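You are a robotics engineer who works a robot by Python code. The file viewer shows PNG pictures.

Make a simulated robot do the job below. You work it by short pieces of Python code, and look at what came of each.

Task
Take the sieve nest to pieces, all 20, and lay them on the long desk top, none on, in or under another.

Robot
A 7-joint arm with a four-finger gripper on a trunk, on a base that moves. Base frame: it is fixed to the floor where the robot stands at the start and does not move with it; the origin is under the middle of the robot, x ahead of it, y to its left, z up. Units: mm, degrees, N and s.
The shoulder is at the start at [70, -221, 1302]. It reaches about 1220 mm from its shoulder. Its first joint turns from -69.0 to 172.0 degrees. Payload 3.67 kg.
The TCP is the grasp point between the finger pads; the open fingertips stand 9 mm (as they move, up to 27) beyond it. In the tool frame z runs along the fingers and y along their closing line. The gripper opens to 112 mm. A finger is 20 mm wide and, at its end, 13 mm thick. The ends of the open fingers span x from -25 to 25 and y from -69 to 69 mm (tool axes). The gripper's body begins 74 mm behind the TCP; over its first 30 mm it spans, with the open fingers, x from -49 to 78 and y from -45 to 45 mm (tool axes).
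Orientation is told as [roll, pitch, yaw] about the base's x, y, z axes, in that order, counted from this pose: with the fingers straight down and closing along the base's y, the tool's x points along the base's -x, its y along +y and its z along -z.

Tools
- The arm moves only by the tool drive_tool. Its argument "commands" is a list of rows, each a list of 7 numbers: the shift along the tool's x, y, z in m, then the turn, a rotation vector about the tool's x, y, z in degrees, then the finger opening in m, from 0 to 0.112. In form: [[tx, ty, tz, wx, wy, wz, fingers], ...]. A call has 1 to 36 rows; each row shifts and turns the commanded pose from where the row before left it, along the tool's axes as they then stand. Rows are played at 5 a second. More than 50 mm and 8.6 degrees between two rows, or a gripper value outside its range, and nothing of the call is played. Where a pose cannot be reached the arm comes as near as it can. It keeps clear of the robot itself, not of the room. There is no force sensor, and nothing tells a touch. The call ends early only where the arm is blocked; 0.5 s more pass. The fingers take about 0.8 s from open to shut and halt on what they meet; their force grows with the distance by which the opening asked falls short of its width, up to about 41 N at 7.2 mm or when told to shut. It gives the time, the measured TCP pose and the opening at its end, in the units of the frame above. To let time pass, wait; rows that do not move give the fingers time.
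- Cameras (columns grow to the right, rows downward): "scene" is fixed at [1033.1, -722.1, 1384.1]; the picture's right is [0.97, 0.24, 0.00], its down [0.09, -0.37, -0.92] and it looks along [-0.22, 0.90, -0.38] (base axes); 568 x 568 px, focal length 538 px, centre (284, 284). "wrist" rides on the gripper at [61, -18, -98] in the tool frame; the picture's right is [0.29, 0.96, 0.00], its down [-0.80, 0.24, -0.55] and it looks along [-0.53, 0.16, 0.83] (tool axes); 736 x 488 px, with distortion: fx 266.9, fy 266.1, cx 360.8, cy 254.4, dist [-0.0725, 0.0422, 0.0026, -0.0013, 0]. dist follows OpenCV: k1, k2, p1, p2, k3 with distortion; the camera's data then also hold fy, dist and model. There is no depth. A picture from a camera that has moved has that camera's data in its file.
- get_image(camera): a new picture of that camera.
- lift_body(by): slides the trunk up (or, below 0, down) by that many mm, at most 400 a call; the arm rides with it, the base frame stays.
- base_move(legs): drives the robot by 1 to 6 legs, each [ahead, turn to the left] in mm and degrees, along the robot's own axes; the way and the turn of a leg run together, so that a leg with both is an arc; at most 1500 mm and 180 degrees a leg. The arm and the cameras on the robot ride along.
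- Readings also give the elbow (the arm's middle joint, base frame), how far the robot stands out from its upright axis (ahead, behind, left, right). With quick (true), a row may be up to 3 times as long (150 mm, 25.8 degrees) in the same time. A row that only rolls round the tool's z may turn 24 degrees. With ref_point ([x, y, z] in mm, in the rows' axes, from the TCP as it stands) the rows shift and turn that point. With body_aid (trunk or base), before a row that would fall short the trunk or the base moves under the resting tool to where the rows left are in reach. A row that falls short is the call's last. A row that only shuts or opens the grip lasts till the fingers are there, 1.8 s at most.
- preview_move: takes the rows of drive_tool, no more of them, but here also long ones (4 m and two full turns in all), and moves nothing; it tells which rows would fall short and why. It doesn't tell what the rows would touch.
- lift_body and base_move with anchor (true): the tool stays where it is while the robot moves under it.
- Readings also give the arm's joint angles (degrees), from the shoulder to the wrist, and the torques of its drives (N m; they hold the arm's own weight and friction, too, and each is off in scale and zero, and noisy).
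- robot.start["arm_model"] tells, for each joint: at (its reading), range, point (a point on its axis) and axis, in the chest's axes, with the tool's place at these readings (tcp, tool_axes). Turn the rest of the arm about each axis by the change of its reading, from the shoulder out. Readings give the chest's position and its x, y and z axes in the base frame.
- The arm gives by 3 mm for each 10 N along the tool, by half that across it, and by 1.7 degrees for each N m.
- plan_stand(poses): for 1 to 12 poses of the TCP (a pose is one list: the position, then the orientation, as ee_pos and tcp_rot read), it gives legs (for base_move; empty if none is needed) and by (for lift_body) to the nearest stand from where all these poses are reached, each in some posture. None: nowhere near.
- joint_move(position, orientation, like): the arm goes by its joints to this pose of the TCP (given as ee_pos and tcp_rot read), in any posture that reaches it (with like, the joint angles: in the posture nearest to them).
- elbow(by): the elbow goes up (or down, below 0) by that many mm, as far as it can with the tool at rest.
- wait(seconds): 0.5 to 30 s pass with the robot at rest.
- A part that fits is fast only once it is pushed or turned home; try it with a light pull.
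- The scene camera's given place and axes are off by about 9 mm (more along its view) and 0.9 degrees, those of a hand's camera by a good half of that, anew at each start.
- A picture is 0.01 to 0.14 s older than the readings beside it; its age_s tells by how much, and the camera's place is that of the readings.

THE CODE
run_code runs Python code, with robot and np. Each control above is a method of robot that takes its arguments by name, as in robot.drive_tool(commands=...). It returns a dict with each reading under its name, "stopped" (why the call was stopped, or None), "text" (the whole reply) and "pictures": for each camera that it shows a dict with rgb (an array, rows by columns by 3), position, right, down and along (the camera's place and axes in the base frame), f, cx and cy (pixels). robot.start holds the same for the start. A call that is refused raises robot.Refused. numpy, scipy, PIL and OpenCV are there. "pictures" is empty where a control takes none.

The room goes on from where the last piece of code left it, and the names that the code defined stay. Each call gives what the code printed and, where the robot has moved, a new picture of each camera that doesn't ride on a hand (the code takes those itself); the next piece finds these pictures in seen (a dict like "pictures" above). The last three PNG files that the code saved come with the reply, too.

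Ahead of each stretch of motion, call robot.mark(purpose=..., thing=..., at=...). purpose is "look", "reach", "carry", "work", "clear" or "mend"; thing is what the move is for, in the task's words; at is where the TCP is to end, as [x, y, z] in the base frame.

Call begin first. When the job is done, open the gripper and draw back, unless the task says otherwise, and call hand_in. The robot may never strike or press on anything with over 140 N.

Request:
begin()

```text
The code runs in /workdir/runs/start0.
clock: 0.0
ee_pos: [460.4, 278.1, 1397.3]
tcp_rot: [0.0, 0.0, 0.0]
grip_width: 112.1
joint angles: [159.3, -6.1, 60.7, 98.5, -16.4, -66.8, 66.3]
joint torques: [23.68, 20.68, 8.28, -15.77, 0.01, -0.02, 0.07]
elbow: [268.9, -133.3, 1774.6]
trunk travel left (down, up): [-750.0, 90.0]
robot x, y, heading: [-3.9, -1.9, -0.1]
stands out: [520.0, 280.0, 357.0, 300.0]
chest position: [-0.0, 0.2, 1301.4]
chest axes: [[1.0, 0.0, -0.0001], [0.0, 1.0, 0.0001], [0.0001, -0.0001, 1.0]]
at 0 s; pictures: scene
```

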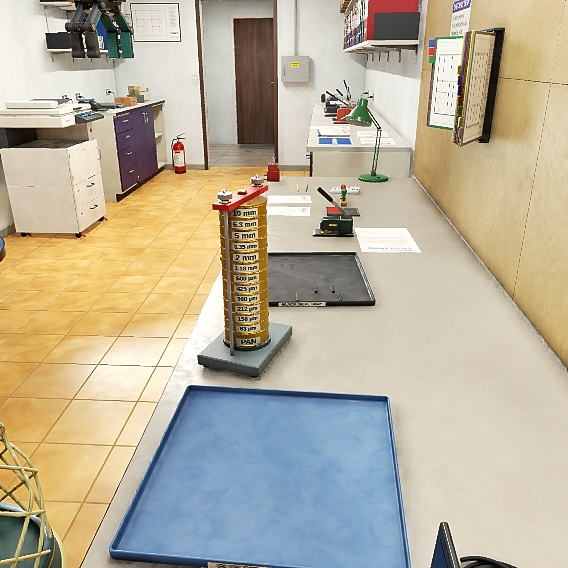

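```python
from PIL import Image
import cv2, json
print({k:v for k,v in robot.start.items() if k not in('pictures','text')})
r=robot.get_image(camera='scene'); p=r['pictures']['scene']
print({k:v for k,v in p.items() if k!='rgb'})
S0=p
Image.fromarray(p['rgb']).crop((180,160,320,390)).resize((840,1380),Image.LANCZOS).save('a.png')
Image.fromarray(p['rgb']).resize((1420,1420),Image.LANCZOS).save('b.png')
r=robot.get_image(camera='wrist'); p=r['pictures']['wrist']
print({k:v for k,v in p.items() if k!='rgb'})
W0=p
Image.fromarray(p['rgb']).resize((1472,976),Image.LANCZOS).save('c.png')
```

```text
{'stopped': None, 'clock': 0.0, 'ee_pos': [460.4, 278.1, 1397.3], 'tcp_rot': [0.0, 0.0, 0.0], 'grip_width': 112.1, 'joint angles': [159.3, -6.1, 60.7, 98.5, -16.4, -66.8, 66.3], 'joint torques': [23.68, 20.68, 8.28, -15.77, 0.01, -0.02, 0.07], 'elbow': [268.9, -133.3, 1774.6], 'trunk travel left (down, up)': [-750.0, 90.0], 'robot x, y, heading': [-3.9, -1.9, -0.1], 'stands out': [520.0, 280.0, 357.0, 300.0], 'chest position': [-0.0, 0.2, 1301.4], 'chest axes': [[1.0, 0.0, -0.0001], [0.0, 1.0, 0.0001], [0.0001, -0.0001, 1.0]], 'arm_model': {'at': [159.29, -6.15, 60.66, 98.45, -16.39, -66.77, 66.32], 'range': [[-66.0, 170.0], [-23.0, 147.0], [-147.0, 147.0], [2.0, 144.0], [-164.0, 164.0], [-115.0, 115.0], [-172.0, 172.0]], 'point': [[69.8, -136.1, 0.1], [69.8, -221.4, 0.1], [124.7, -204.7, 145.2], [268.2, -134.0, 474.2], [339.9, 3.8, 445.9], [460.3, 278.4, 317.1], [460.3, 278.4, 262.1]], 'axis': [[0.0, -1.0, 0.0001], [0.9354, 0.0, -0.3535], [0.3515, 0.1071, 0.9301], [-0.834, 0.4872, 0.2591], [0.3691, 0.8415, -0.3944], [0.9158, -0.4016, 0.0002], [0.0002, -0.0001, -1.0]], 'slides': [False, False, False, False, False, False, False], 'tcp': [460.4, 278.4, 95.6], 'tool_axes': [[-1.0, 0.0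, -0.0002], [0.0, 1.0, -0.0001], [0.0002, -0.0001, -1.0]]}}
{'position': array([1033.1, -722.1, 1384.1]), 'right': array([0.9701, 0.2426, 0.    ]), 'down': array([ 0.0927, -0.3708, -0.9241]), 'along': array([-0.2242,  0.8964, -0.3823]), 'f': 537.9, 'cx': 284.0, 'cy': 284.0, 'age_s': 0.114}
{'position': array([ 398.3,  259.7, 1495.8]), 'right': array([-2.884e-01,  9.575e-01, -2.000e-04]), 'down': array([0.7969, 0.2403, 0.5543]), 'along': array([ 0.5308,  0.1597, -0.8323]), 'f': 266.9, 'cx': 360.8, 'cy': 254.4, 'fy': 266.1, 'dist': array([-0.0725,  0.0422,  0.0026, -0.0013,  0.    ]), 'model': 'radial', 'age_s': 0.021}
at 0 s; pictures: a.png, b.png, c.png
```

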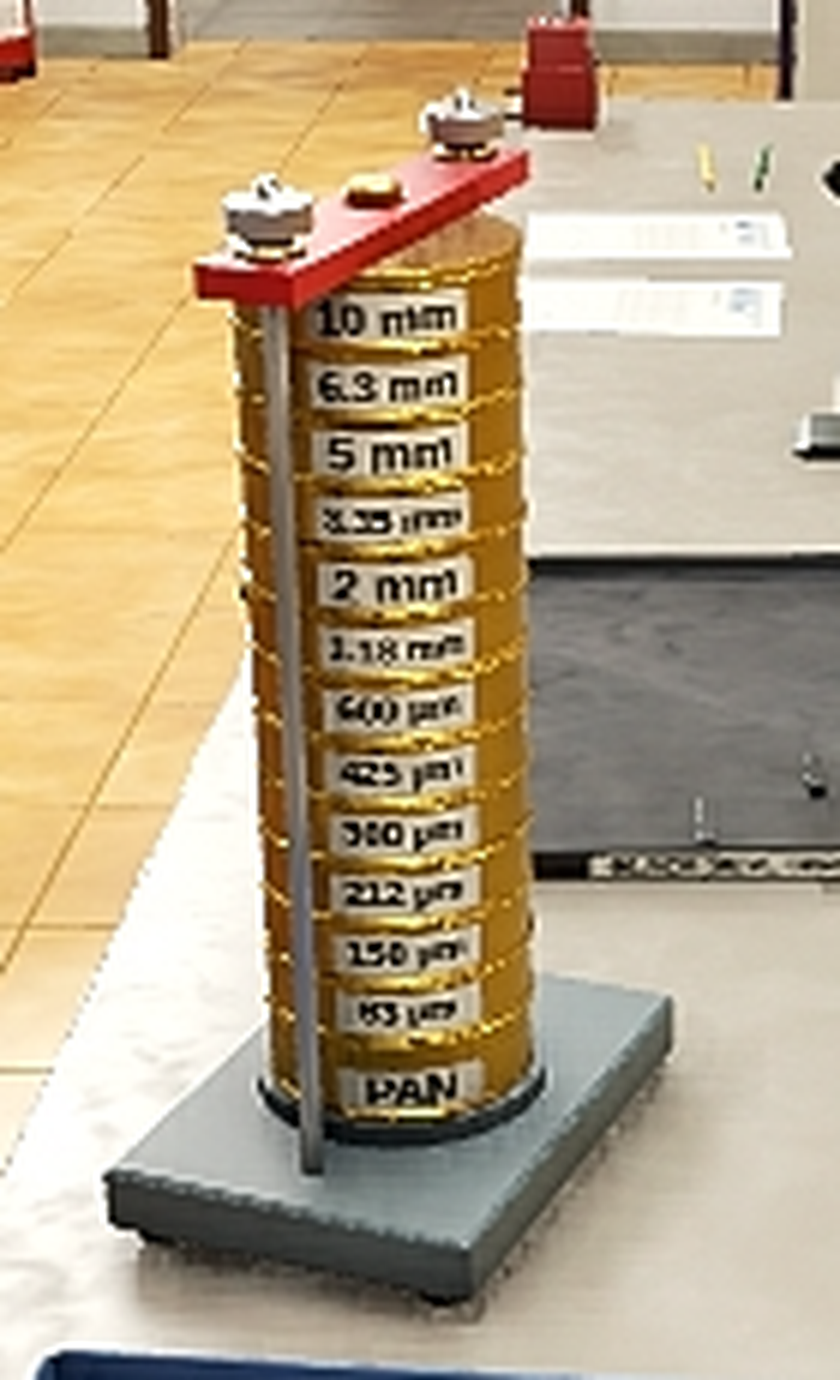

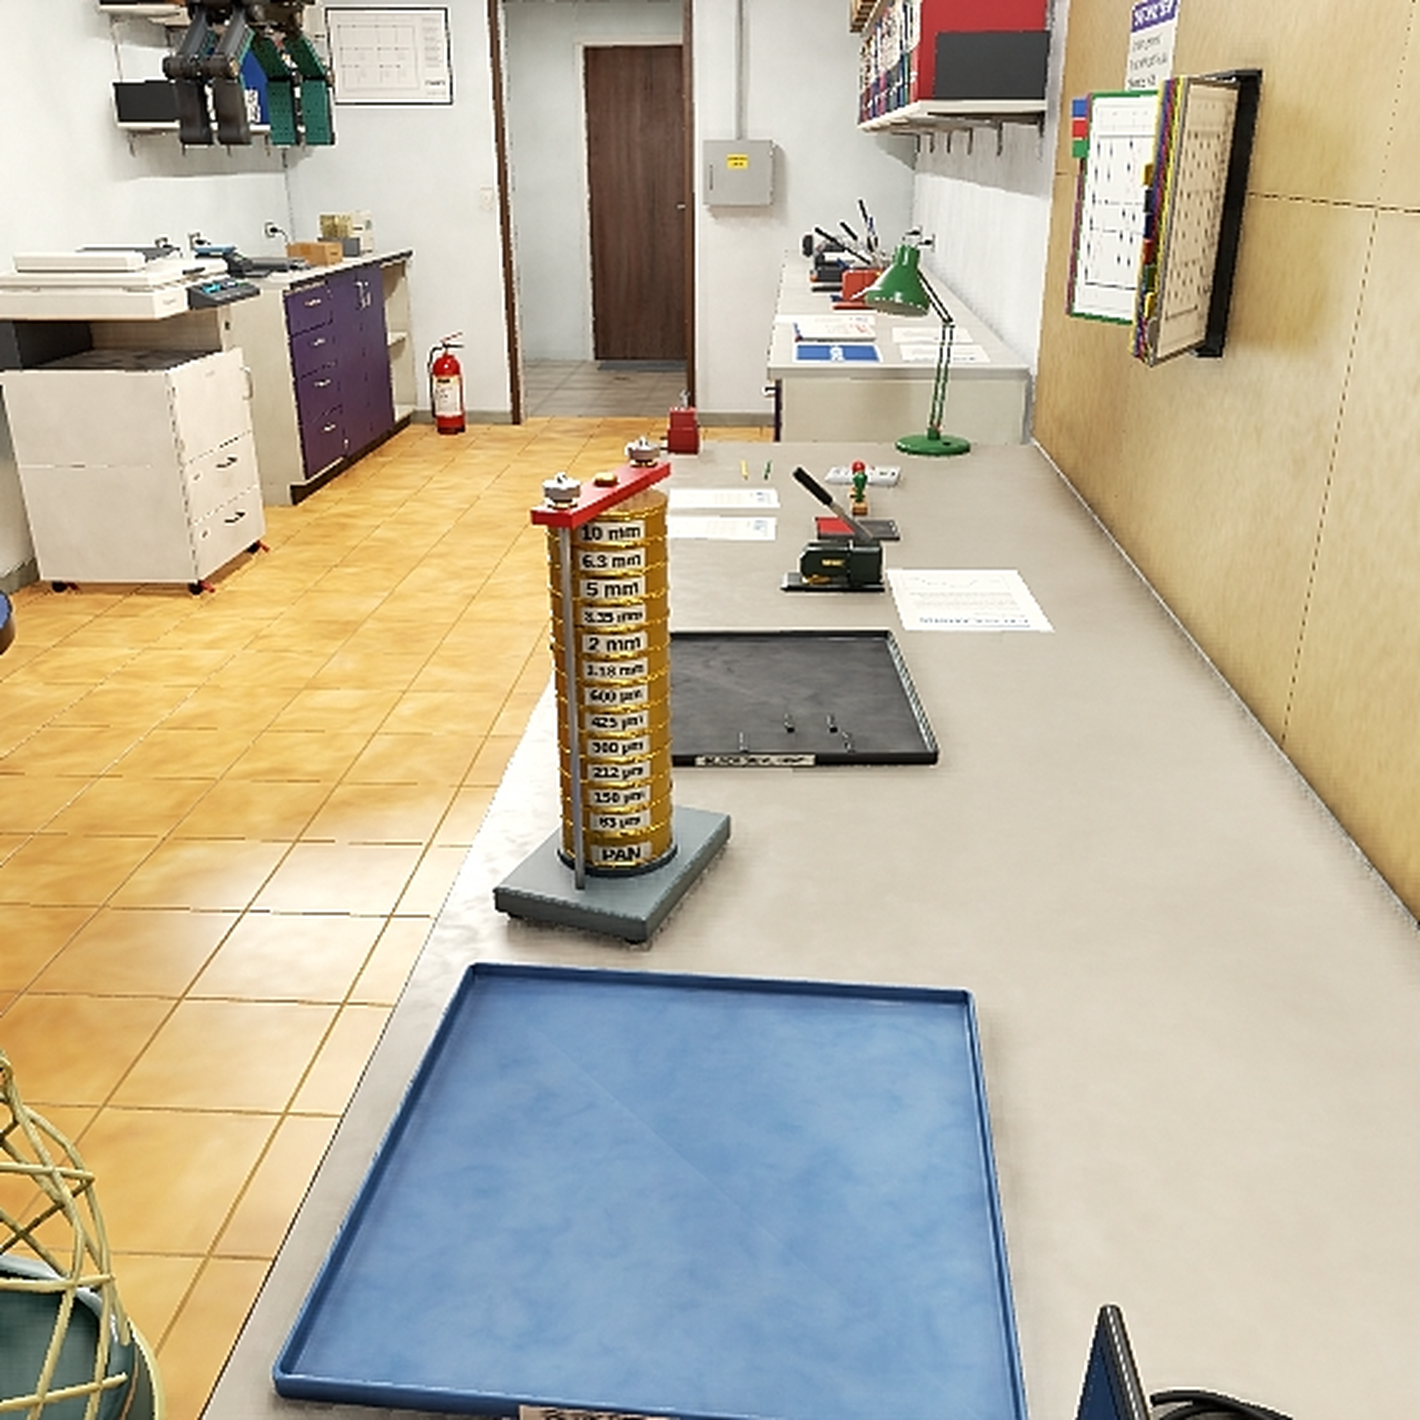

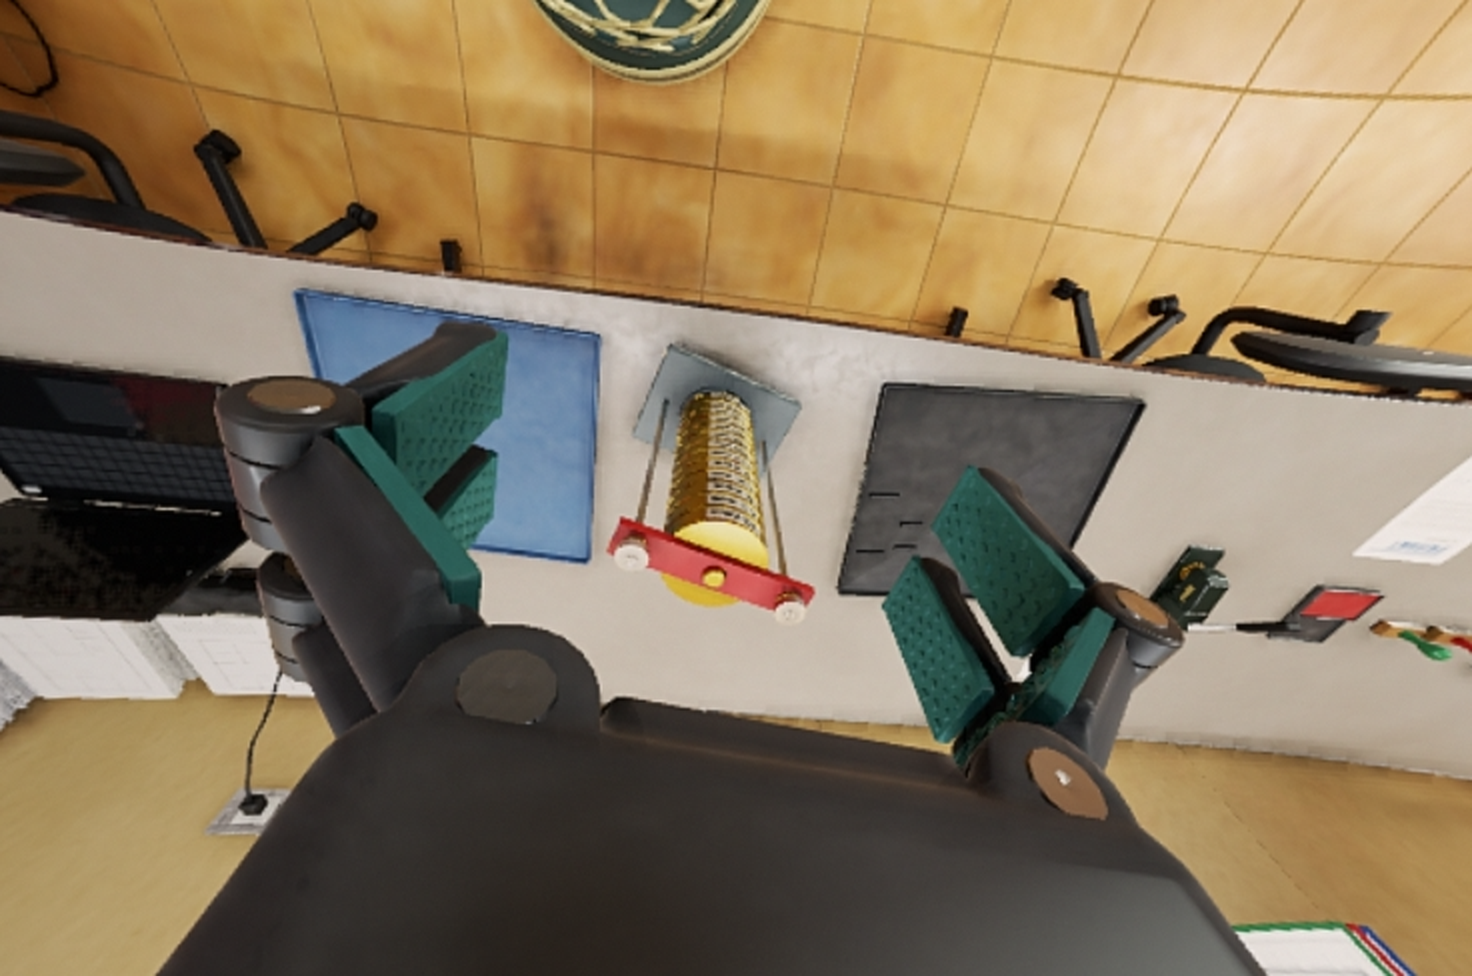

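```python
from scipy.spatial.transform import Rotation as Rot
def ray(p,u,v):
    if 'dist' in p:
        K=np.array([[p['f'],0,p['cx']],[0,p['fy'],p['cy']],[0,0,1.]])
        x,y=cv2.undistortPointsIter(np.array([[[u,v]]],float),K,np.array(p['dist']),None,None,(3,100,1e-9))[0,0]
    else:
        x,y=(u-p['cx'])/p['f'],(v-p['cy'])/p['f']
    d=np.array(p['right'])*x+np.array(p['down'])*y+np.array(p['along'])
    return np.array(p['position'],float),d/np.linalg.norm(d)
def proj(p,P):
    P=np.atleast_2d(np.array(P,float))-p['position']
    c=np.stack([P@p['right'],P@p['down'],P@p['along']],1)
    x=c[:,0]/c[:,2];y=c[:,1]/c[:,2]
    if 'dist' in p:
        k1,k2,p1,p2,k3=p['dist'];r2=x*x+y*y;q=1+k1*r2+k2*r2*r2+k3*r2**3
        x,y=x*q+2*p1*x*y+p2*(r2+2*x*x),y*q+p1*(r2+2*y*y)+2*p2*x*y
    return np.stack([p['f']*x+p['cx'],p.get('fy',p['f'])*y+p['cy']],1)
def tri(*obs):
    A=np.zeros((3,3));b=np.zeros(3);R=[]
    for p,u,v in obs:
        o,d=ray(p,u,v);M=np.eye(3)-np.outer(d,d);A+=M;b+=M@o;R.append((o,M))
    X=np.linalg.solve(A,b)
    return X.round(1),[round(float(np.linalg.norm(M@(X-o))),1) for o,M in R]
def onz(p,u,v,z):
    o,d=ray(p,u,v);return (o+d*(z-o[2])/d[2]).round(1)
def crop(p,box,s,name,grid=None):
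    im=Image.fromarray(p['rgb']).crop(box);im=im.resize((im.width*s,im.height*s),Image.BICUBIC);im.save(name)
# pixel coordinate from crop: u=box0+(X+.5)/s-.5
sc=lambda X,Y:(S0,180+X/6-.5,160+Y/6-.5)
sb=lambda X,Y:(S0,X/2.5-.5,Y/2.5-.5)
wc=lambda X,Y:(W0,X/2-.5,Y/2-.5)
print('nutA',tri(sc(267,200),wc(630,556)))
print('nutB',tri(sc(463,112),wc(790,611)))
print('knob',tri(sc(374,182),wc(714,578)))
print('base c1',tri(sc(105,1175),wc(672,345)))
print('base c2',tri(sc(470,1245),wc(635,435)))
print('blue1',tri(sb(472,965),wc(600,335)))
print('blue2',tri(sb(973,990),wc(588,561)))
print('blue3',tri(sb(275,1378),wc(296,291)))
print('black',tri(sb(938,752),wc(838,594)))
crop(W0,(290,160,430,320),8,'a.png')
crop(S0,(200,165,285,225),14,'b.png')
crop(S0,(260,240,390,320),10,'c.png')
```

```text
nutA (array([ 673. ,  262.3, 1151.8]), [8.8, 8.8])
nutB (array([ 693.8,  409. , 1153. ]), [7.5, 7.5])
knob (array([ 684.2,  336.6, 1142.5]), [8.4, 8.4])
base c1 (array([604.6, 247.8, 785.8]), [13.5, 13.5])
base c2 (array([748.5, 229.4, 788.7]), [11.8, 11.8])
blue1 (array([624. , 151.4, 770.7]), [12.9, 12.9])
blue2 (array([1019.9,  202.8,  776.6]), [5.7, 5.7])
blue3 (array([ 681. , -248.4,  764.9]), [12.9, 12.9])
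black (array([953.7, 639.5, 788. ]), [8.5, 8.5])
at 0 s; pictures: a.png, b.png, c.png
```

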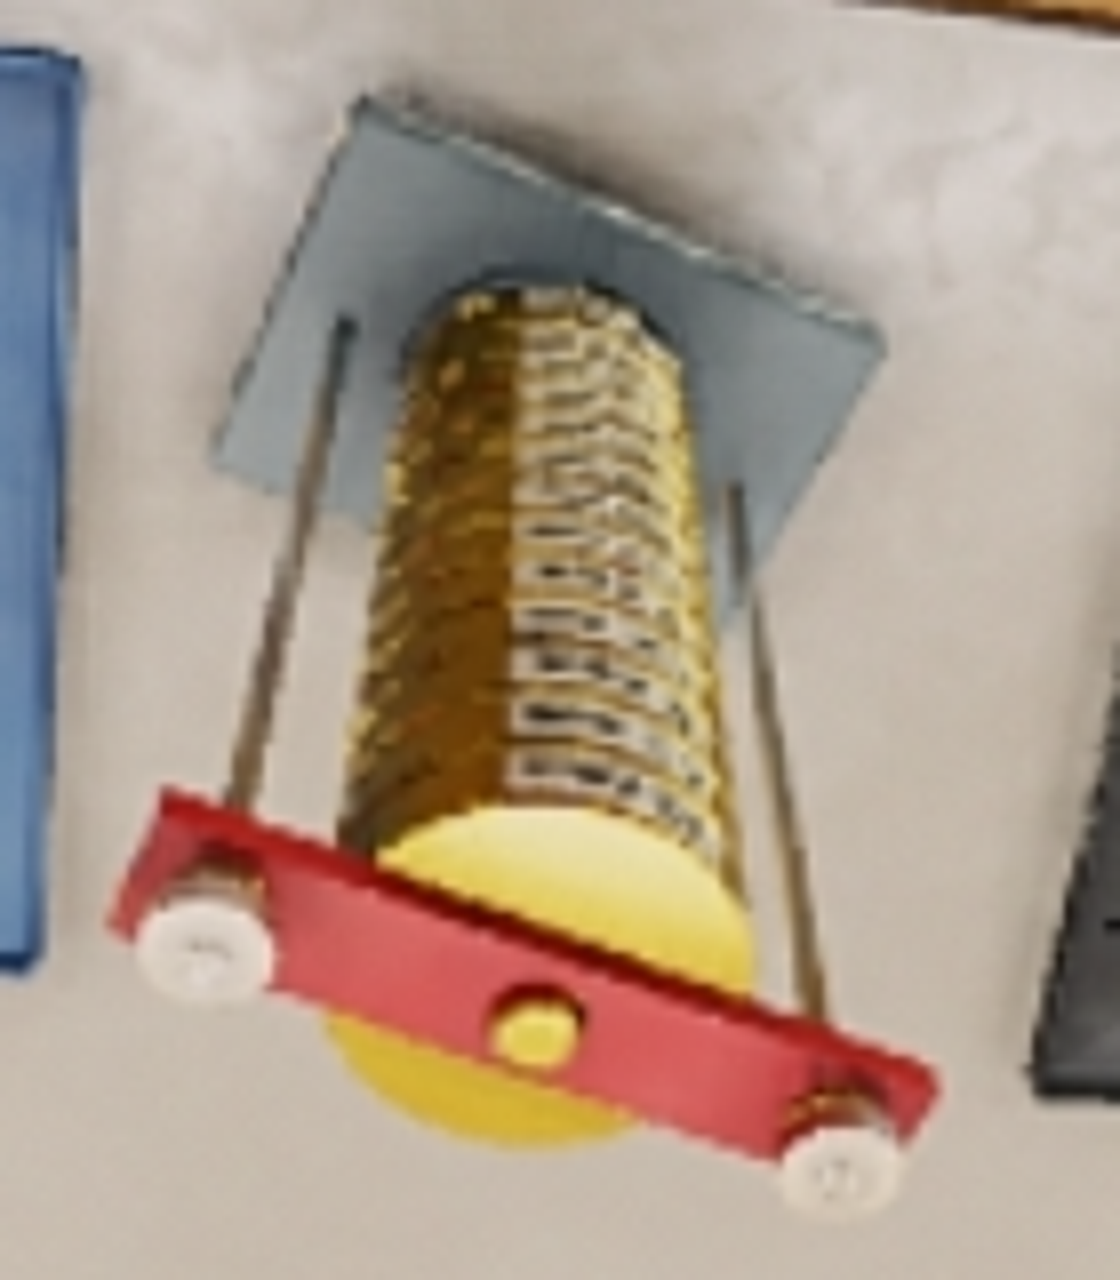

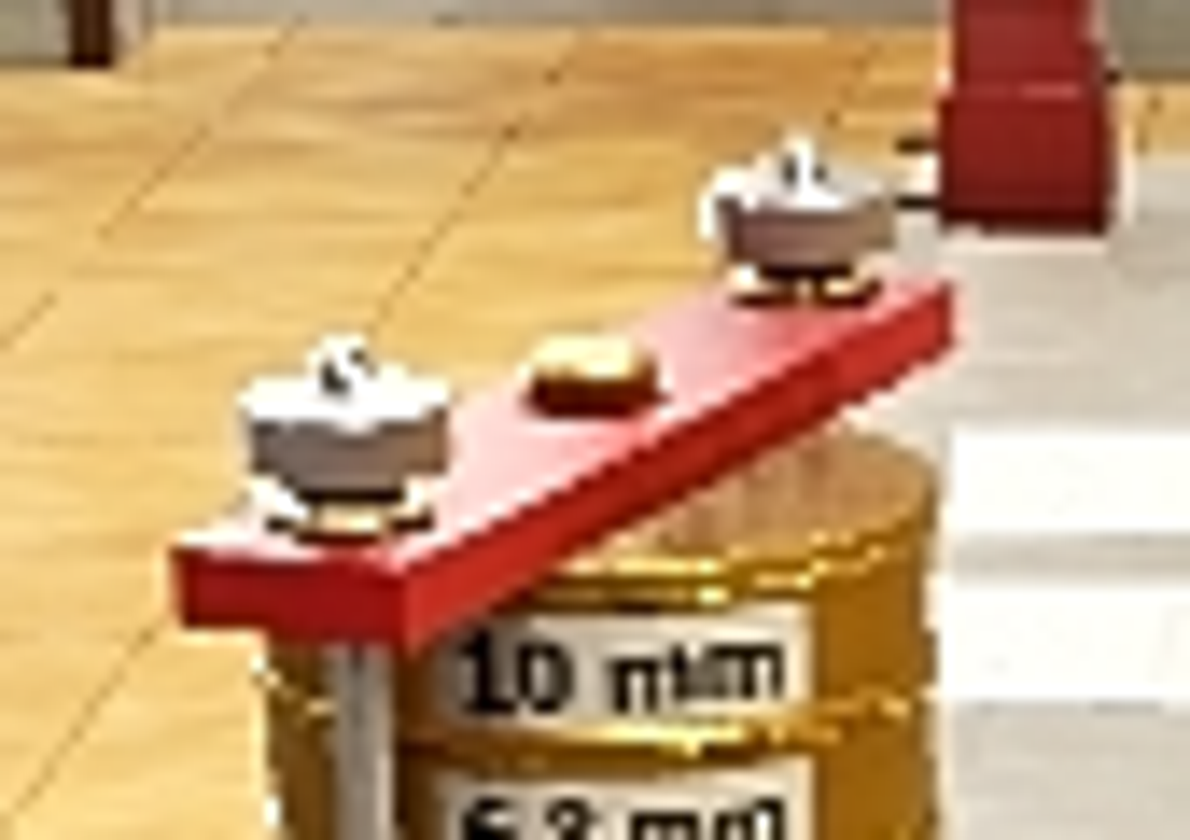

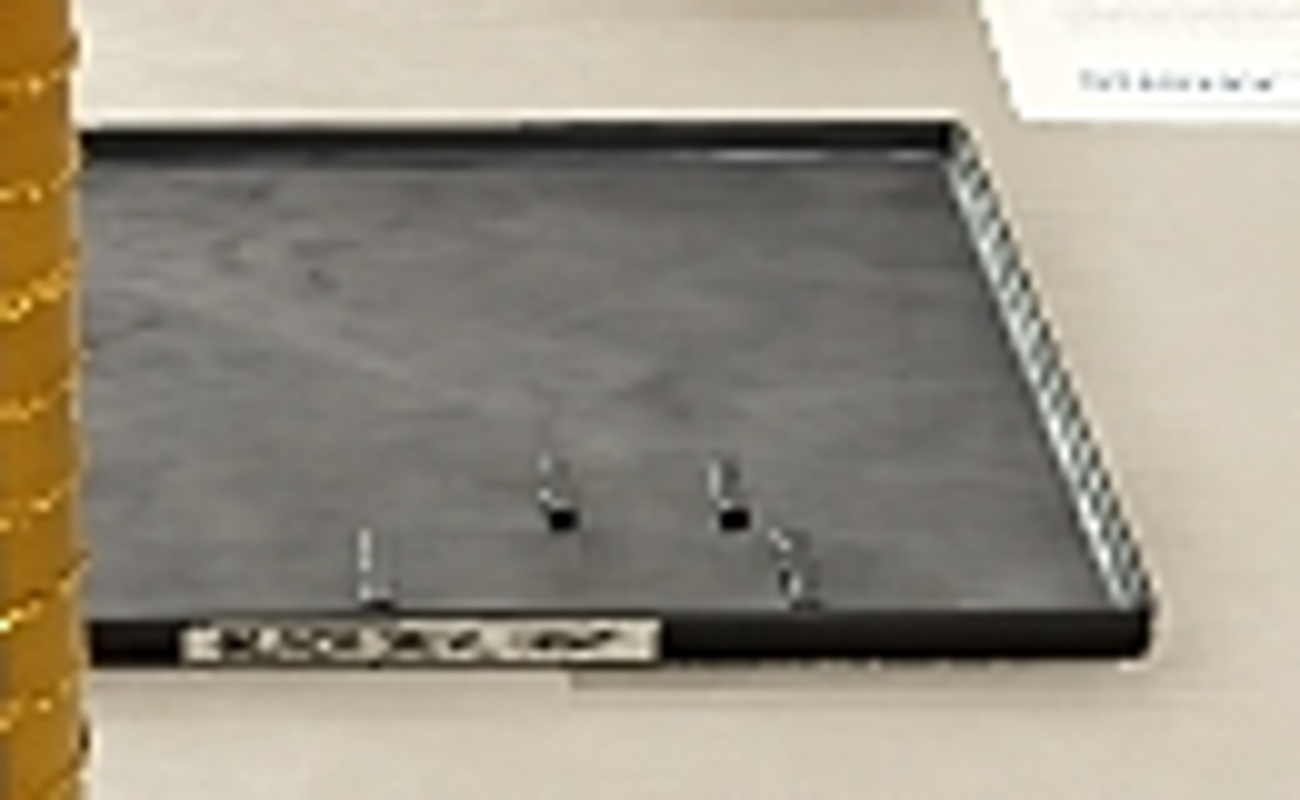

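```python
def topview(p,z,xr,yr,s=1.0,grid=100):
    xs=np.arange(xr[1],xr[0],-1/s);ys=np.arange(yr[1],yr[0],-1/s)
    X,Y=np.meshgrid(xs,ys,indexing='ij')
    P=np.stack([X.ravel(),Y.ravel(),np.full(X.size,z)],1)
    uv=proj(p,P);c=(P-p['position'])@p['along'];n=np.linalg.norm(P-p['position'],axis=1)
    uv[c/n<0.45]=-10
    im=cv2.remap(p['rgb'],uv[:,0].reshape(X.shape).astype('f4'),uv[:,1].reshape(X.shape).astype('f4'),cv2.INTER_CUBIC)
    im=np.ascontiguousarray(im)
    if grid:
        for x in range(int(np.ceil(xr[0]/grid))*grid,int(xr[1]),grid):
            r_=int((xr[1]-x)*s);cv2.line(im,(0,r_),(im.shape[1],r_),(0,255,255),1);cv2.putText(im,str(x),(2,r_-2),0,.45,(255,0,0),1)
        for y in range(int(np.ceil(yr[0]/grid))*grid,int(yr[1]),grid):
            c_=int((yr[1]-y)*s);cv2.line(im,(c_,0),(c_,im.shape[0]),(0,255,255),1);cv2.putText(im,str(y),(c_+2,12),0,.45,(255,0,0),1)
    return im
Image.fromarray(topview(W0,760,(300,1500),(-700,1300),0.75)).save('a.png')
Image.fromarray(topview(S0,760,(300,1500),(-700,1300),0.75)).save('b.png')
Image.fromarray(topview(W0,60,(-200,1000),(-900,1500),0.6,200)).save('c.png')
```

```text
at 0 s; pictures: a.png, b.png, c.png
```

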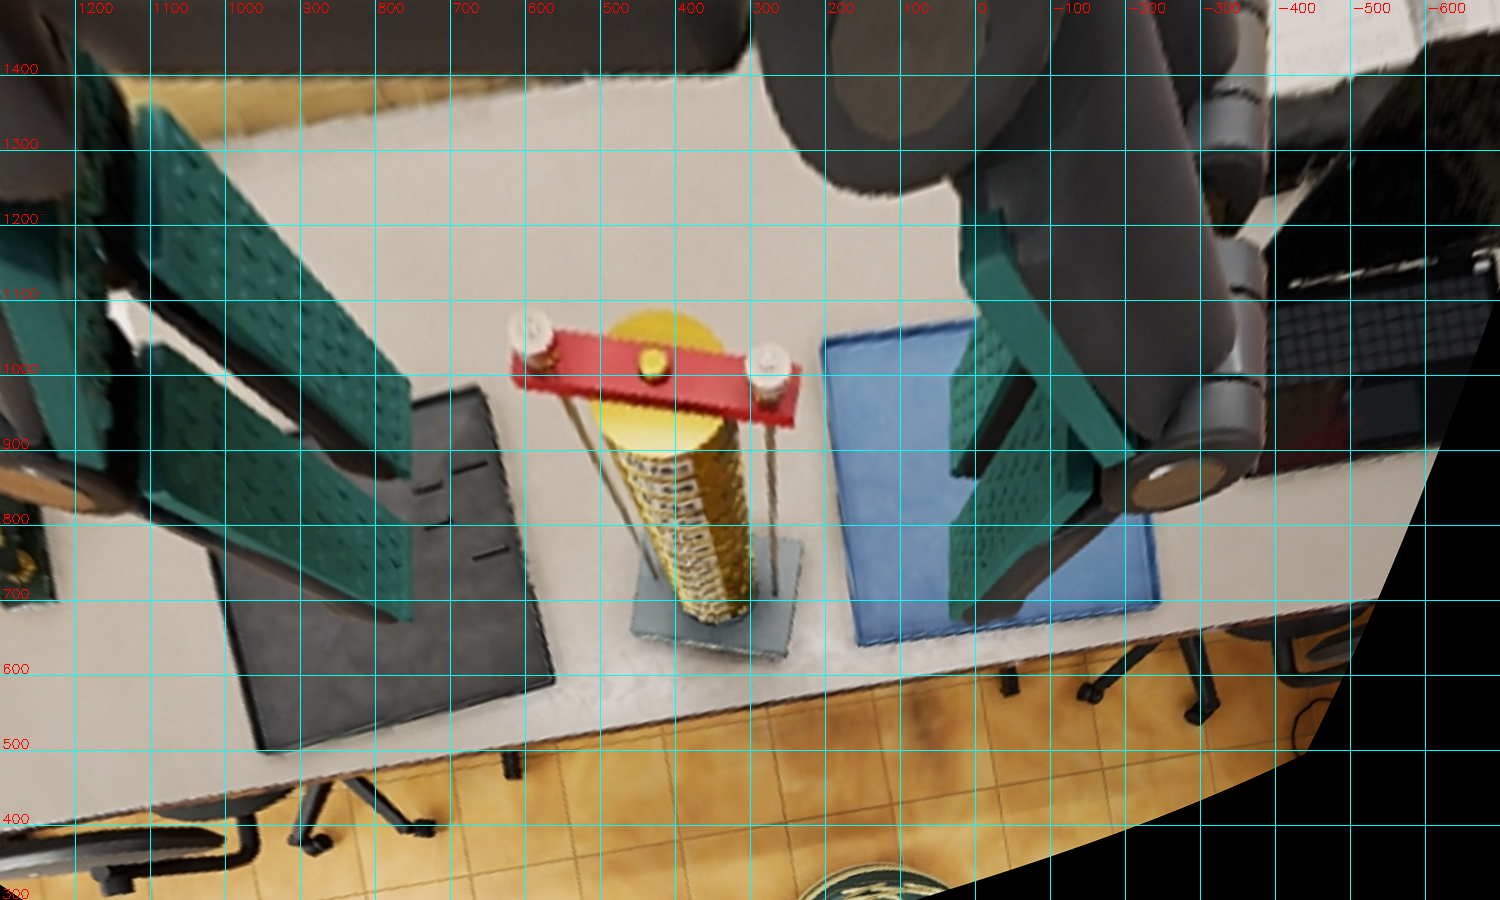

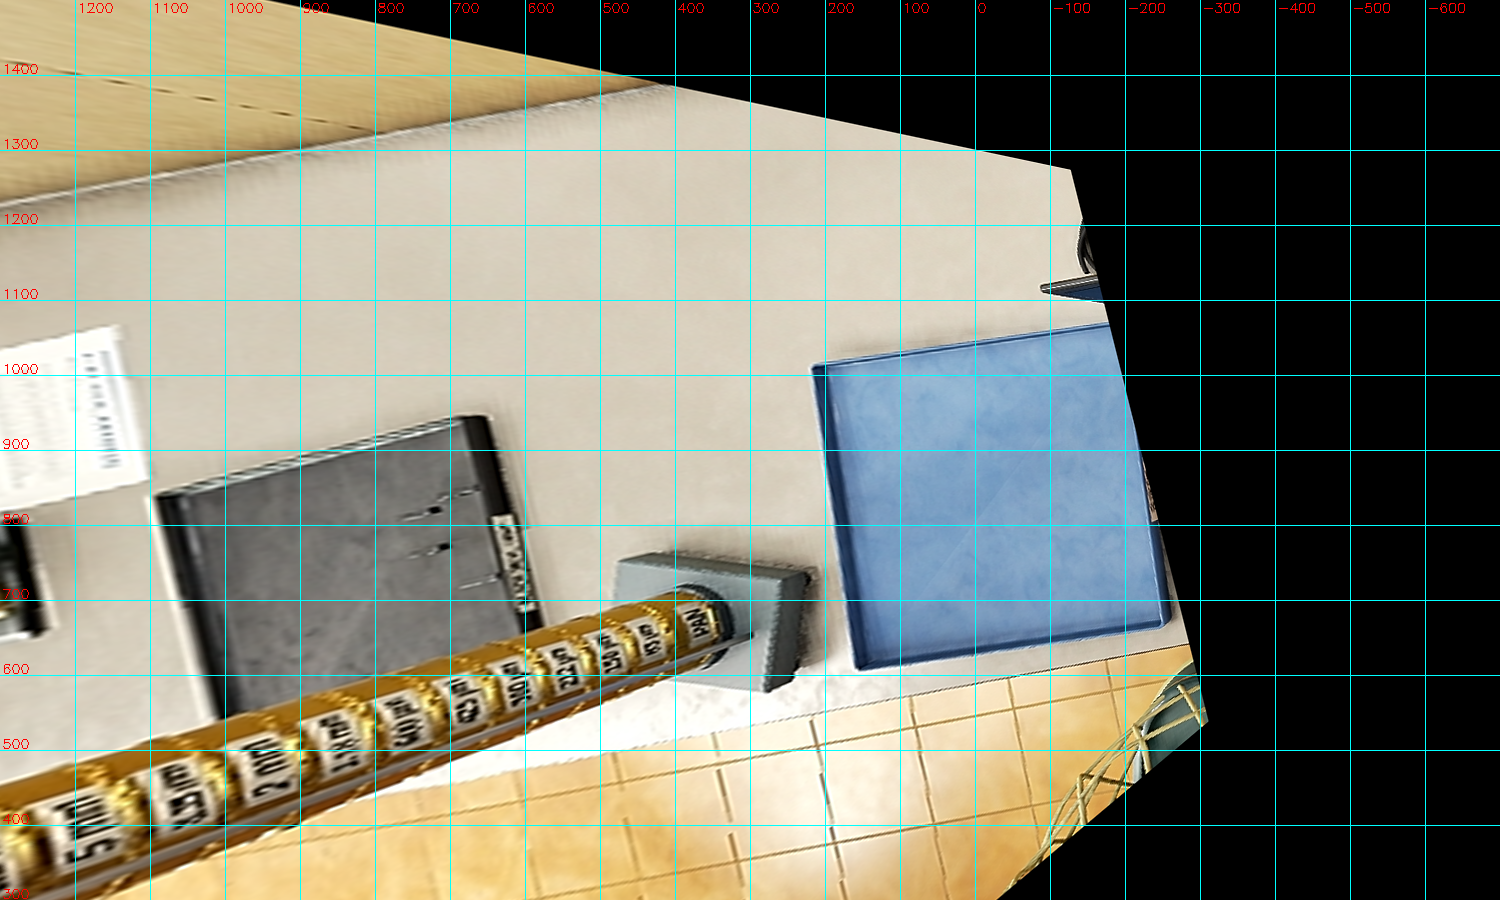

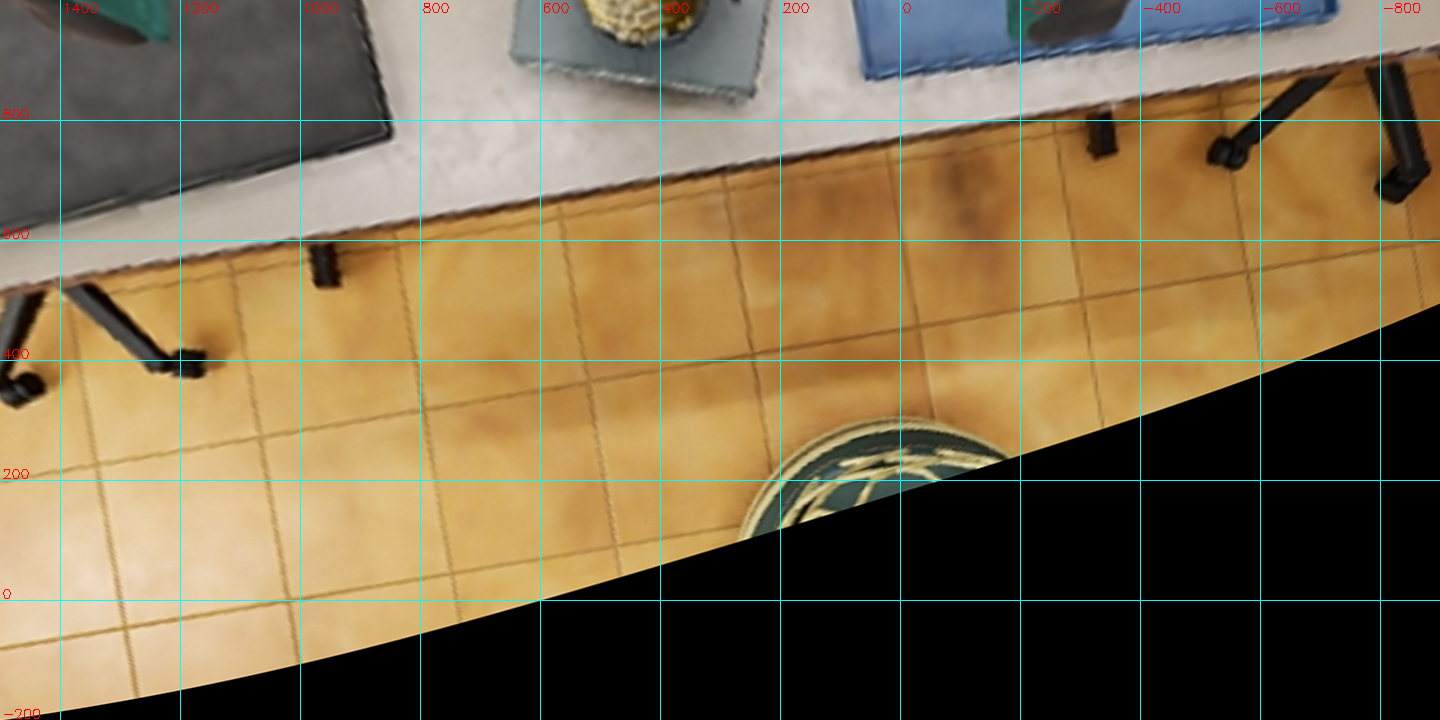

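```python
AM=robot.start['arm_model'];Q0=np.array(AM['at']);RNG=np.array(AM['range']);PT=np.array(AM['point']);AX=np.array(AM['axis']);AX/=np.linalg.norm(AX,axis=1)[:,None]
R0=np.diag([-1.,1,-1])
def Rof(rpy): return Rot.from_euler('xyz',rpy,degrees=True).as_matrix()@R0
def rpyof(R): return Rot.from_matrix(R@R0).as_euler('xyz',degrees=True)
def fk(q,cp=(0,0,1301.4),cR=np.eye(3)):
    R=np.array(cR,float);t=np.array(cp,float);pts=[];axs=[]
    for i in range(7):
        pts.append(R@PT[i]+t);axs.append(R@AX[i])
        Ri=Rot.from_rotvec(AX[i]*np.radians(q[i]-Q0[i])).as_matrix()
        t=t+R@(PT[i]-Ri@PT[i]);R=R@Ri
    return R@np.array(AM['tcp'])+t,R@np.array(AM['tool_axes']).T,np.array(pts),np.array(axs)
print(fk(np.zeros(7))[2].round(0),fk(np.zeros(7))[3].round(2),fk(np.zeros(7))[:2])
r=robot.preview_move(commands=[[-0.22,0,0.2,0,0,0,0.06]]);print(r['text'])
poses=[[690,336,1160,0,0,0],[690,336,810,0,0,0],[1180,330,775,0,0,0],[1150,600,775,0,0,0],[1150,100,775,0,0,0]]
r=robot.plan_stand(poses=poses);print(r['text'])
```

```text
[[  70. -136. 1302.]
 [  70. -221. 1302.]
 [  70. -221. 1145.]
 [  33. -222.  781.]
 [  70. -222.  628.]
 [  70. -222.  302.]
 [  70. -222.  247.]] [[ 0. -1.  0.]
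 [-1.  0. -0.]
 [ 0. -0. -1.]
 [ 0.  1. -0.]
 [ 0. -0. -1.]
 [-0. -1.  0.]
 [ 0. -0. -1.]] (array([  69.8647217 , -221.65249341,   80.06453043]), array([[-1.00000001e+00,  8.06706452e-05,  9.50942108e-05],
       [ 8.06607050e-05,  9.99999952e-01, -3.14821999e-04],
       [-9.51196085e-05, -3.14814322e-04, -9.99999971e-01]]))
every row is in reach
legs: [[0.0, 26.6], [503.1, 0.0], [0.0, -26.6]]
by: -100.0
at 0 s; pictures: scene
```

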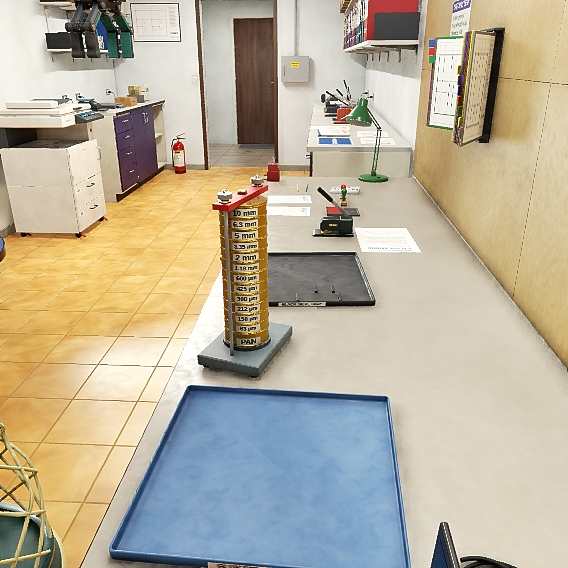

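```python
from scipy.optimize import least_squares
def chest(x,y,h,z=1301.4): return np.array([x,y,z]),Rot.from_euler('z',h,degrees=True).as_matrix()
def swivel(pts):
    S,E,W=pts[1],pts[3],pts[5];a=(W-S)/np.linalg.norm(W-S);up=np.array([0,0,1.])-a*a[2];up/=np.linalg.norm(up);rt=np.cross(a,up)
    e=E-S;return np.degrees(np.arctan2(e@rt,e@up))
def ik(P,R,psi,cp,cR,q0):
    def f(q):
        p,Rr,pts,_=fk(q,cp,cR)
        return np.r_[p-P,Rot.from_matrix(Rr@R.T).as_rotvec()*300,(swivel(pts)-psi)*1.0]
    s=least_squares(f,np.clip(q0,RNG[:,0]+1,RNG[:,1]-1),bounds=(RNG[:,0],RNG[:,1]),max_nfev=40)
    return s.x,np.abs(s.fun[:6]).max()
def segd(a,b,c,d,n=30):
    t=np.linspace(0,1,n)[:,None];A=a+(b-a)*t;u=d-c
    s=np.clip((A-c)@u/(u@u),0,1)[:,None];return np.linalg.norm(A-(c+s*u),axis=1).min()
rods=[np.array([680,262.]),np.array([700,409.])]
def rodd(pts): return [round(segd(pts[5],pts[3],np.r_[r_,780],np.r_[r_,1160])) for r_ in rods]
print('swivel now',swivel(fk(Q0)[2]))
T={'nutA':(680,262,1140),'pan':(690,336,815),'far':(1170,330,775),'left':(1100,750,775),'right':(1130,120,775),'near':(850,300,775)}
for st in [(190,450,30),(150,600,35),(130,650,50),(190,500,10)]:
    cp,cR=chest(*st);print(st,'shoulder',(cp+cR@PT[1]).round(0))
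    for k,P in T.items():
        for psi in (0,30,60):
            q,e=ik(np.array(P,float),Rof([0,0,0]),psi,cp,cR,np.array([90,30,30,90,0,-30,0.]));pts=fk(q,cp,cR)[2]
            print('  ',k,psi,q.round(0),round(e,1),round(swivel(pts)),rodd(pts),pts[3].round(0))
```

```text
swivel now 16.842548130094418
(190, 450, 30) shoulder [ 361.  293. 1302.]
   nutA 0 [169.   8. -35. 144.  -0. -27.  -5.] 35.4 0 [214, 259] [ 520.  277. 1798.]
   nutA 30 [170.  12. -33. 144. -10. -27.   5.] 36.1 4 [207, 252] [ 527.  242. 1793.]
   nutA 60 [170.  14. -31. 144. -17. -26.  12.] 36.8 7 [200, 243] [ 537.  223. 1787.]
   pan 0 [117.  20. -10. 138.  -0.  23.   7.] 0.0 0 [75, 71] [ 842.  356. 1493.]
   pan 30 [120.  47.   2. 138.  43.  35. -50.] 0.0 30 [50, 74] [ 834.  127. 1445.]
   pan 60 [106.  73.  27. 138.  54.  57. -76.] 0.0 60 [22, 74] [ 753.  -51. 1316.]
   far 0 [104.  27.  -6.  69.   0. -33.   3.] 0.0 0 [294, 287] [ 876.  317. 1378.]
   far 30 [102.  43.  20.  69. -46. -40.  30.] 0.0 30 [273, 321] [ 870.  190. 1346.]
   far 60 [ 86.  56.  58.  69. -78. -56.  41.] 0.0 60 [251, 341] [ 842.   96. 1259.]
   left 0 [ 97.  -2.   0.  55.   0. -42.  32.] 0.0 0 [370, 254] [ 804.  567. 1329.]
   left 30 [ 94.  11.  27.  55. -40. -47.  51.] 0.0 30 [309, 218] [ 849.  478. 1304.]
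   left 60 [ 85.  21.  57.  55. -73. -59.  61.] 0.0 60 [246, 183] [ 866.  404. 1235.]
   right 0 [109.  41. -13.  74.   0. -30. -13.] 0.0 0 [296, 357] [ 862.  180. 1392.]
   right 30 [109.  58.  12.  74. -49. -38.  17.] 0.0 30 [308, 408] [ 820.   52. 1358.]
   right 60 [ 85.  73.  59.  74. -80. -55.  28.] 0.0 60 [314, 435] [ 763.  -37. 1266.]
   near 0 [117.  27. -13. 118.  -0.   5.   1.] 0.0 0 [174, 185] [ 852.  300. 1478.]
   near 30 [ 120.   51.    3.  118. -107.  -26.   93.] 0.0 30 [164, 185] [ 826.   95. 1431.]
   near 60 [ 102.   75.   36.  118. -110.  -52.   79.] 0.0 60 [153, 185] [ 748.  -56. 1304.]
(150, 600, 35) shoulder [ 334.  459. 1302.]
   nutA 0 [170.  13. -64. 141.   9. -23. -38.] 0.3 -3 [201, 250] [ 505.  393. 1790.]
   nutA 30 [170.  14. -64. 141.   8. -23. -37.] 2.5 -3 [199, 247] [ 507.  390. 1789.]
   nutA 60 [170.  14. -64. 141.   6. -22. -35.] 4.8 -3 [197, 245] [ 509.  387. 1787.]
   pan 0 [131.  46. -32. 134.  -0.  17. -19.] 0.0 0 [73, 74] [ 787.  302. 1507.]
   pan 30 [161.  68. -44. 134.  52.  31. -85.] 0.0 30 [11, 74] [ 683.  104. 1458.]
   pan 60 [ 170.   72.  -49.  134. -124.  -37.   89.] 4.7 37 [4, 66] [ 661.   75. 1433.]
   far 0 [103.  43.  -9.  61.   0. -38.  -9.] 0.0 0 [276, 239] [ 847.  380. 1350.]
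   far 30 [101.  57.  19.  61. -42. -44.  13.] 0.0 30 [215, 241] [ 820.  272. 1322.]
   far 60 [ 80.  68.  64.  61. -75. -58.  24.] 0.0 60 [148, 241] [ 781.  196. 1246.]
   left 0 [102.  14.  -3.  67.   0. -35.  21.] 0.0 0 [456, 333] [ 817.  642. 1371.]
   left 30 [ 99.  29.  24.  67. -45. -41.  47.] 0.0 30 [360, 261] [ 850.  524. 1340.]
   left 60 [ 86.  42.  57.  67. -77. -56.  57.] 0.0 60 [258, 181] [ 853.  429. 1256.]
   right 0 [104.  57. -12.  56.   0. -41. -23.] 0.0 0 [216, 258] [ 813.  255. 1333.]
   right 30 [103.  71.  16.  56. -41. -46.  -3.] 0.0 30 [194, 291] [ 765.  165. 1307.]
   right 60 [ 61.  80.  83.  56. -73. -59.   7.] 0.0 60 [176, 310] [ 713.  107. 1237.]
   near 0 [125.  46. -27. 112.   0.  -1. -17.] 0.0 0 [160, 169] [ 804.  314. 1475.]
   near 30 [145.  68. -26. 112. -95. -26.  62.] 0.0 30 [122, 185] [ 721.  134. 1430.]
   near 60 [ 170.   80.  -39.  112. -100.  -41.   59.] 2.2 47 [111, 185] [ 663.   59. 1364.]
(130, 650, 50) shoulder [ 344.  561. 1302.]
   nutA 0 [170.  20. -93. 135.  24. -28. -65.] 0.4 -11 [201, 250] [ 560.  486. 1770.]
   nutA 30 [170.  20. -93. 135.  24. -28. -64.] 1.6 -11 [201, 248] [ 559.  486. 1770.]
   nutA 60 [170.  20. -93. 135.  23. -27. -63.] 2.7 -11 [201, 247] [ 559.  487. 1771.]
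   pan 0 [167.  61. -76. 130.  -0.  12. -33.] 0.0 0 [69, 74] [ 743.  301. 1514.]
   pan 30 [170.  62. -76. 130.  12.  12. -45.] 3.4 2 [70, 68] [ 738.  291. 1512.]
   pan 60 [170.  62. -76. 130.  18.  13. -51.] 7.0 3 [75, 62] [ 738.  291. 1511.]
   far 0 [109.  64. -18.  58.   0. -40. -16.] 0.0 0 [288, 229] [ 845.  421. 1340.]
   far 30 [114.  78.   4.  58. -41. -46.   5.] 0.0 30 [208, 205] [ 808.  322. 1313.]
   far 60 [  6.  86. 139.  58. -74. -58.  15.] 0.0 60 [115, 184] [ 762.  255. 1241.]
   left 0 [108.  35. -10.  75.   0. -29.  14.] 0.0 0 [509, 382] [ 842.  685. 1397.]
   left 30 [107.  52.  15.  75. -50. -37.  45.] 0.0 30 [395, 294] [ 862.  548. 1363.]
   left 60 [ 87.  67.  57.  75. -81. -55.  56.] 0.0 60 [270, 189] [ 851.  441. 1269.]
   right 0 [106.  79. -16.  45.   0. -48. -29.] 0.0 0 [183, 195] [ 799.  306. 1292.]
   right 30 [170.  90. -52.  45. -37. -52. -15.] 0.1 30 [136, 210] [ 754.  240. 1272.]
   right 60 [131. 101.  15.  45. -70. -61.  -6.] 0.0 60 [90, 218] [ 710.  199. 1217.]
   near 0 [153.  64. -60. 108.   0.  -5. -27.] 0.0 0 [154, 158] [ 782.  335. 1472.]
   near 30 [170.  67. -69. 108. -66. -11.  34.] 2.0 11 [136, 163] [ 749.  276. 1465.]
   near 60 [170.  68. -68. 108. -68. -12.  36.] 5.2 11 [139, 162] [ 750.  276. 1463.]
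(190, 500, 10) shoulder [ 297.  294. 1302.]
   nutA 0 [165.   4. -14. 143.   0. -22.  -5.] 0.0 0 [202, 250] [ 469.  280. 1794.]
   nutA 30 [170.  31.  -3. 143. -55. -37.  49.] 0.0 30 [202, 250] [ 459.   50. 1733.]
   nutA 60 [167.  58.  11. 143. -73. -63.  66.] 0.0 60 [202, 250] [ 471. -120. 1567.]
   pan 0 [118.   3.  -2. 132.  -0.  14.   6.] 0.0 0 [75, 72] [ 772.  345. 1511.]
   pan 30 [115.  30.  14. 132.  56.  30. -63.] 0.0 30 [34, 74] [ 763.  123. 1462.]
   pan 60 [100.  53.  39. 132.  62.  55. -85.] 0.0 60 [11, 74] [ 691.  -47. 1328.]
   far 0 [ 97.   8.  -1.  54.   0. -43.   2.] 0.0 0 [221, 221] [ 818.  315. 1324.]
   far 30 [ 94.  20.  27.  54. -40. -48.  21.] 0.0 30 [198, 257] [ 813.  219. 1300.]
   far 60 [ 84.  30.  58.  54. -72. -59.  31.] 0.0 60 [177, 280] [ 793.  147. 1233.]
   left 0 [ 89. -20.  -0.  37.   0. -53.  30.] 0.0 0 [313, 179] [ 749.  551. 1259.]
   left 30 [ 87. -11.  28.  37. -35. -56.  41.] 0.0 30 [265, 141] [ 775.  495. 1243.]
   left 60 [ 81.  -4.  56.  37. -67. -63.  48.] 0.0 60 [218, 102] [ 785.  449. 1201.]
   right 0 [100.  22.  -4.  60.   0. -39. -12.] 0.0 0 [233, 306] [ 806.  188. 1346.]
   right 30 [ 97.  36.  24.  60. -42. -45.  10.] 0.0 30 [251, 361] [ 774.   84. 1318.]
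   right 60 [ 84.  46.  59.  60. -74. -58.  20.] 0.0 60 [263, 393] [ 731.   11. 1244.]
   near 0 [114.   9.  -4. 110.   0.  -3.   0.] 0.0 0 [153, 168] [ 789.  299. 1474.]
   near 30 [111.  32.  16. 110. -91. -26.  77.] 0.0 30 [143, 185] [ 766.  105. 1428.]
   near 60 [  95.   53.   46.  110. -103.  -51.   71.] 0.0 60 [140, 185] [ 699.  -38. 1304.]
at 0 s; pictures: none, as the robot has not moved
```

```python
LOG=[];PICS=[]
def show(r):
    print({k:r.get(k) for k in('stopped','clock','ee_pos','tcp_rot','grip_width','joint angles','elbow','chest position','robot x, y, heading','stands out')})
def wpic(tag=None):
    r=robot.get_image(camera='wrist');p=r['pictures']['wrist'];p['tag']=tag;p['r']={k:v for k,v in r.items() if k not in('pictures','text')};PICS.append(p);return p
def spic():
    return robot.get_image(camera='scene')['pictures']['scene']
def save(p,name,s=2): crop(p,(0,0,p['rgb'].shape[1],p['rgb'].shape[0]),s,name)
robot.mark(purpose='reach',thing='sieve nest',at=[447,942,1397])
r=robot.base_move(legs=[[0,78.2],[535,0],[0,-58.2]]);show(r);LAST=r
W1=wpic('afterbase');save(W1,'a.png');print(W1['r'].keys())
```

```text
{'stopped': None, 'clock': 9.5, 'ee_pos': [446.5, 943.8, 1396.9], 'tcp_rot': [0.0, 0.1, 19.7], 'grip_width': 112.1, 'joint angles': [159.4, -6.2, 60.6, 98.5, -16.3, -66.8, 66.3], 'elbow': [402.0, 491.7, 1775.8], 'chest position': [106.4, 527.5, 1302.3], 'robot x, y, heading': [105.3, 526.1, 20.0], 'stands out': [520.0, 280.0, 356.0, 300.0]}
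dict_keys(['stopped', 'taken'])
at 10 s; pictures: scene, a.png
```

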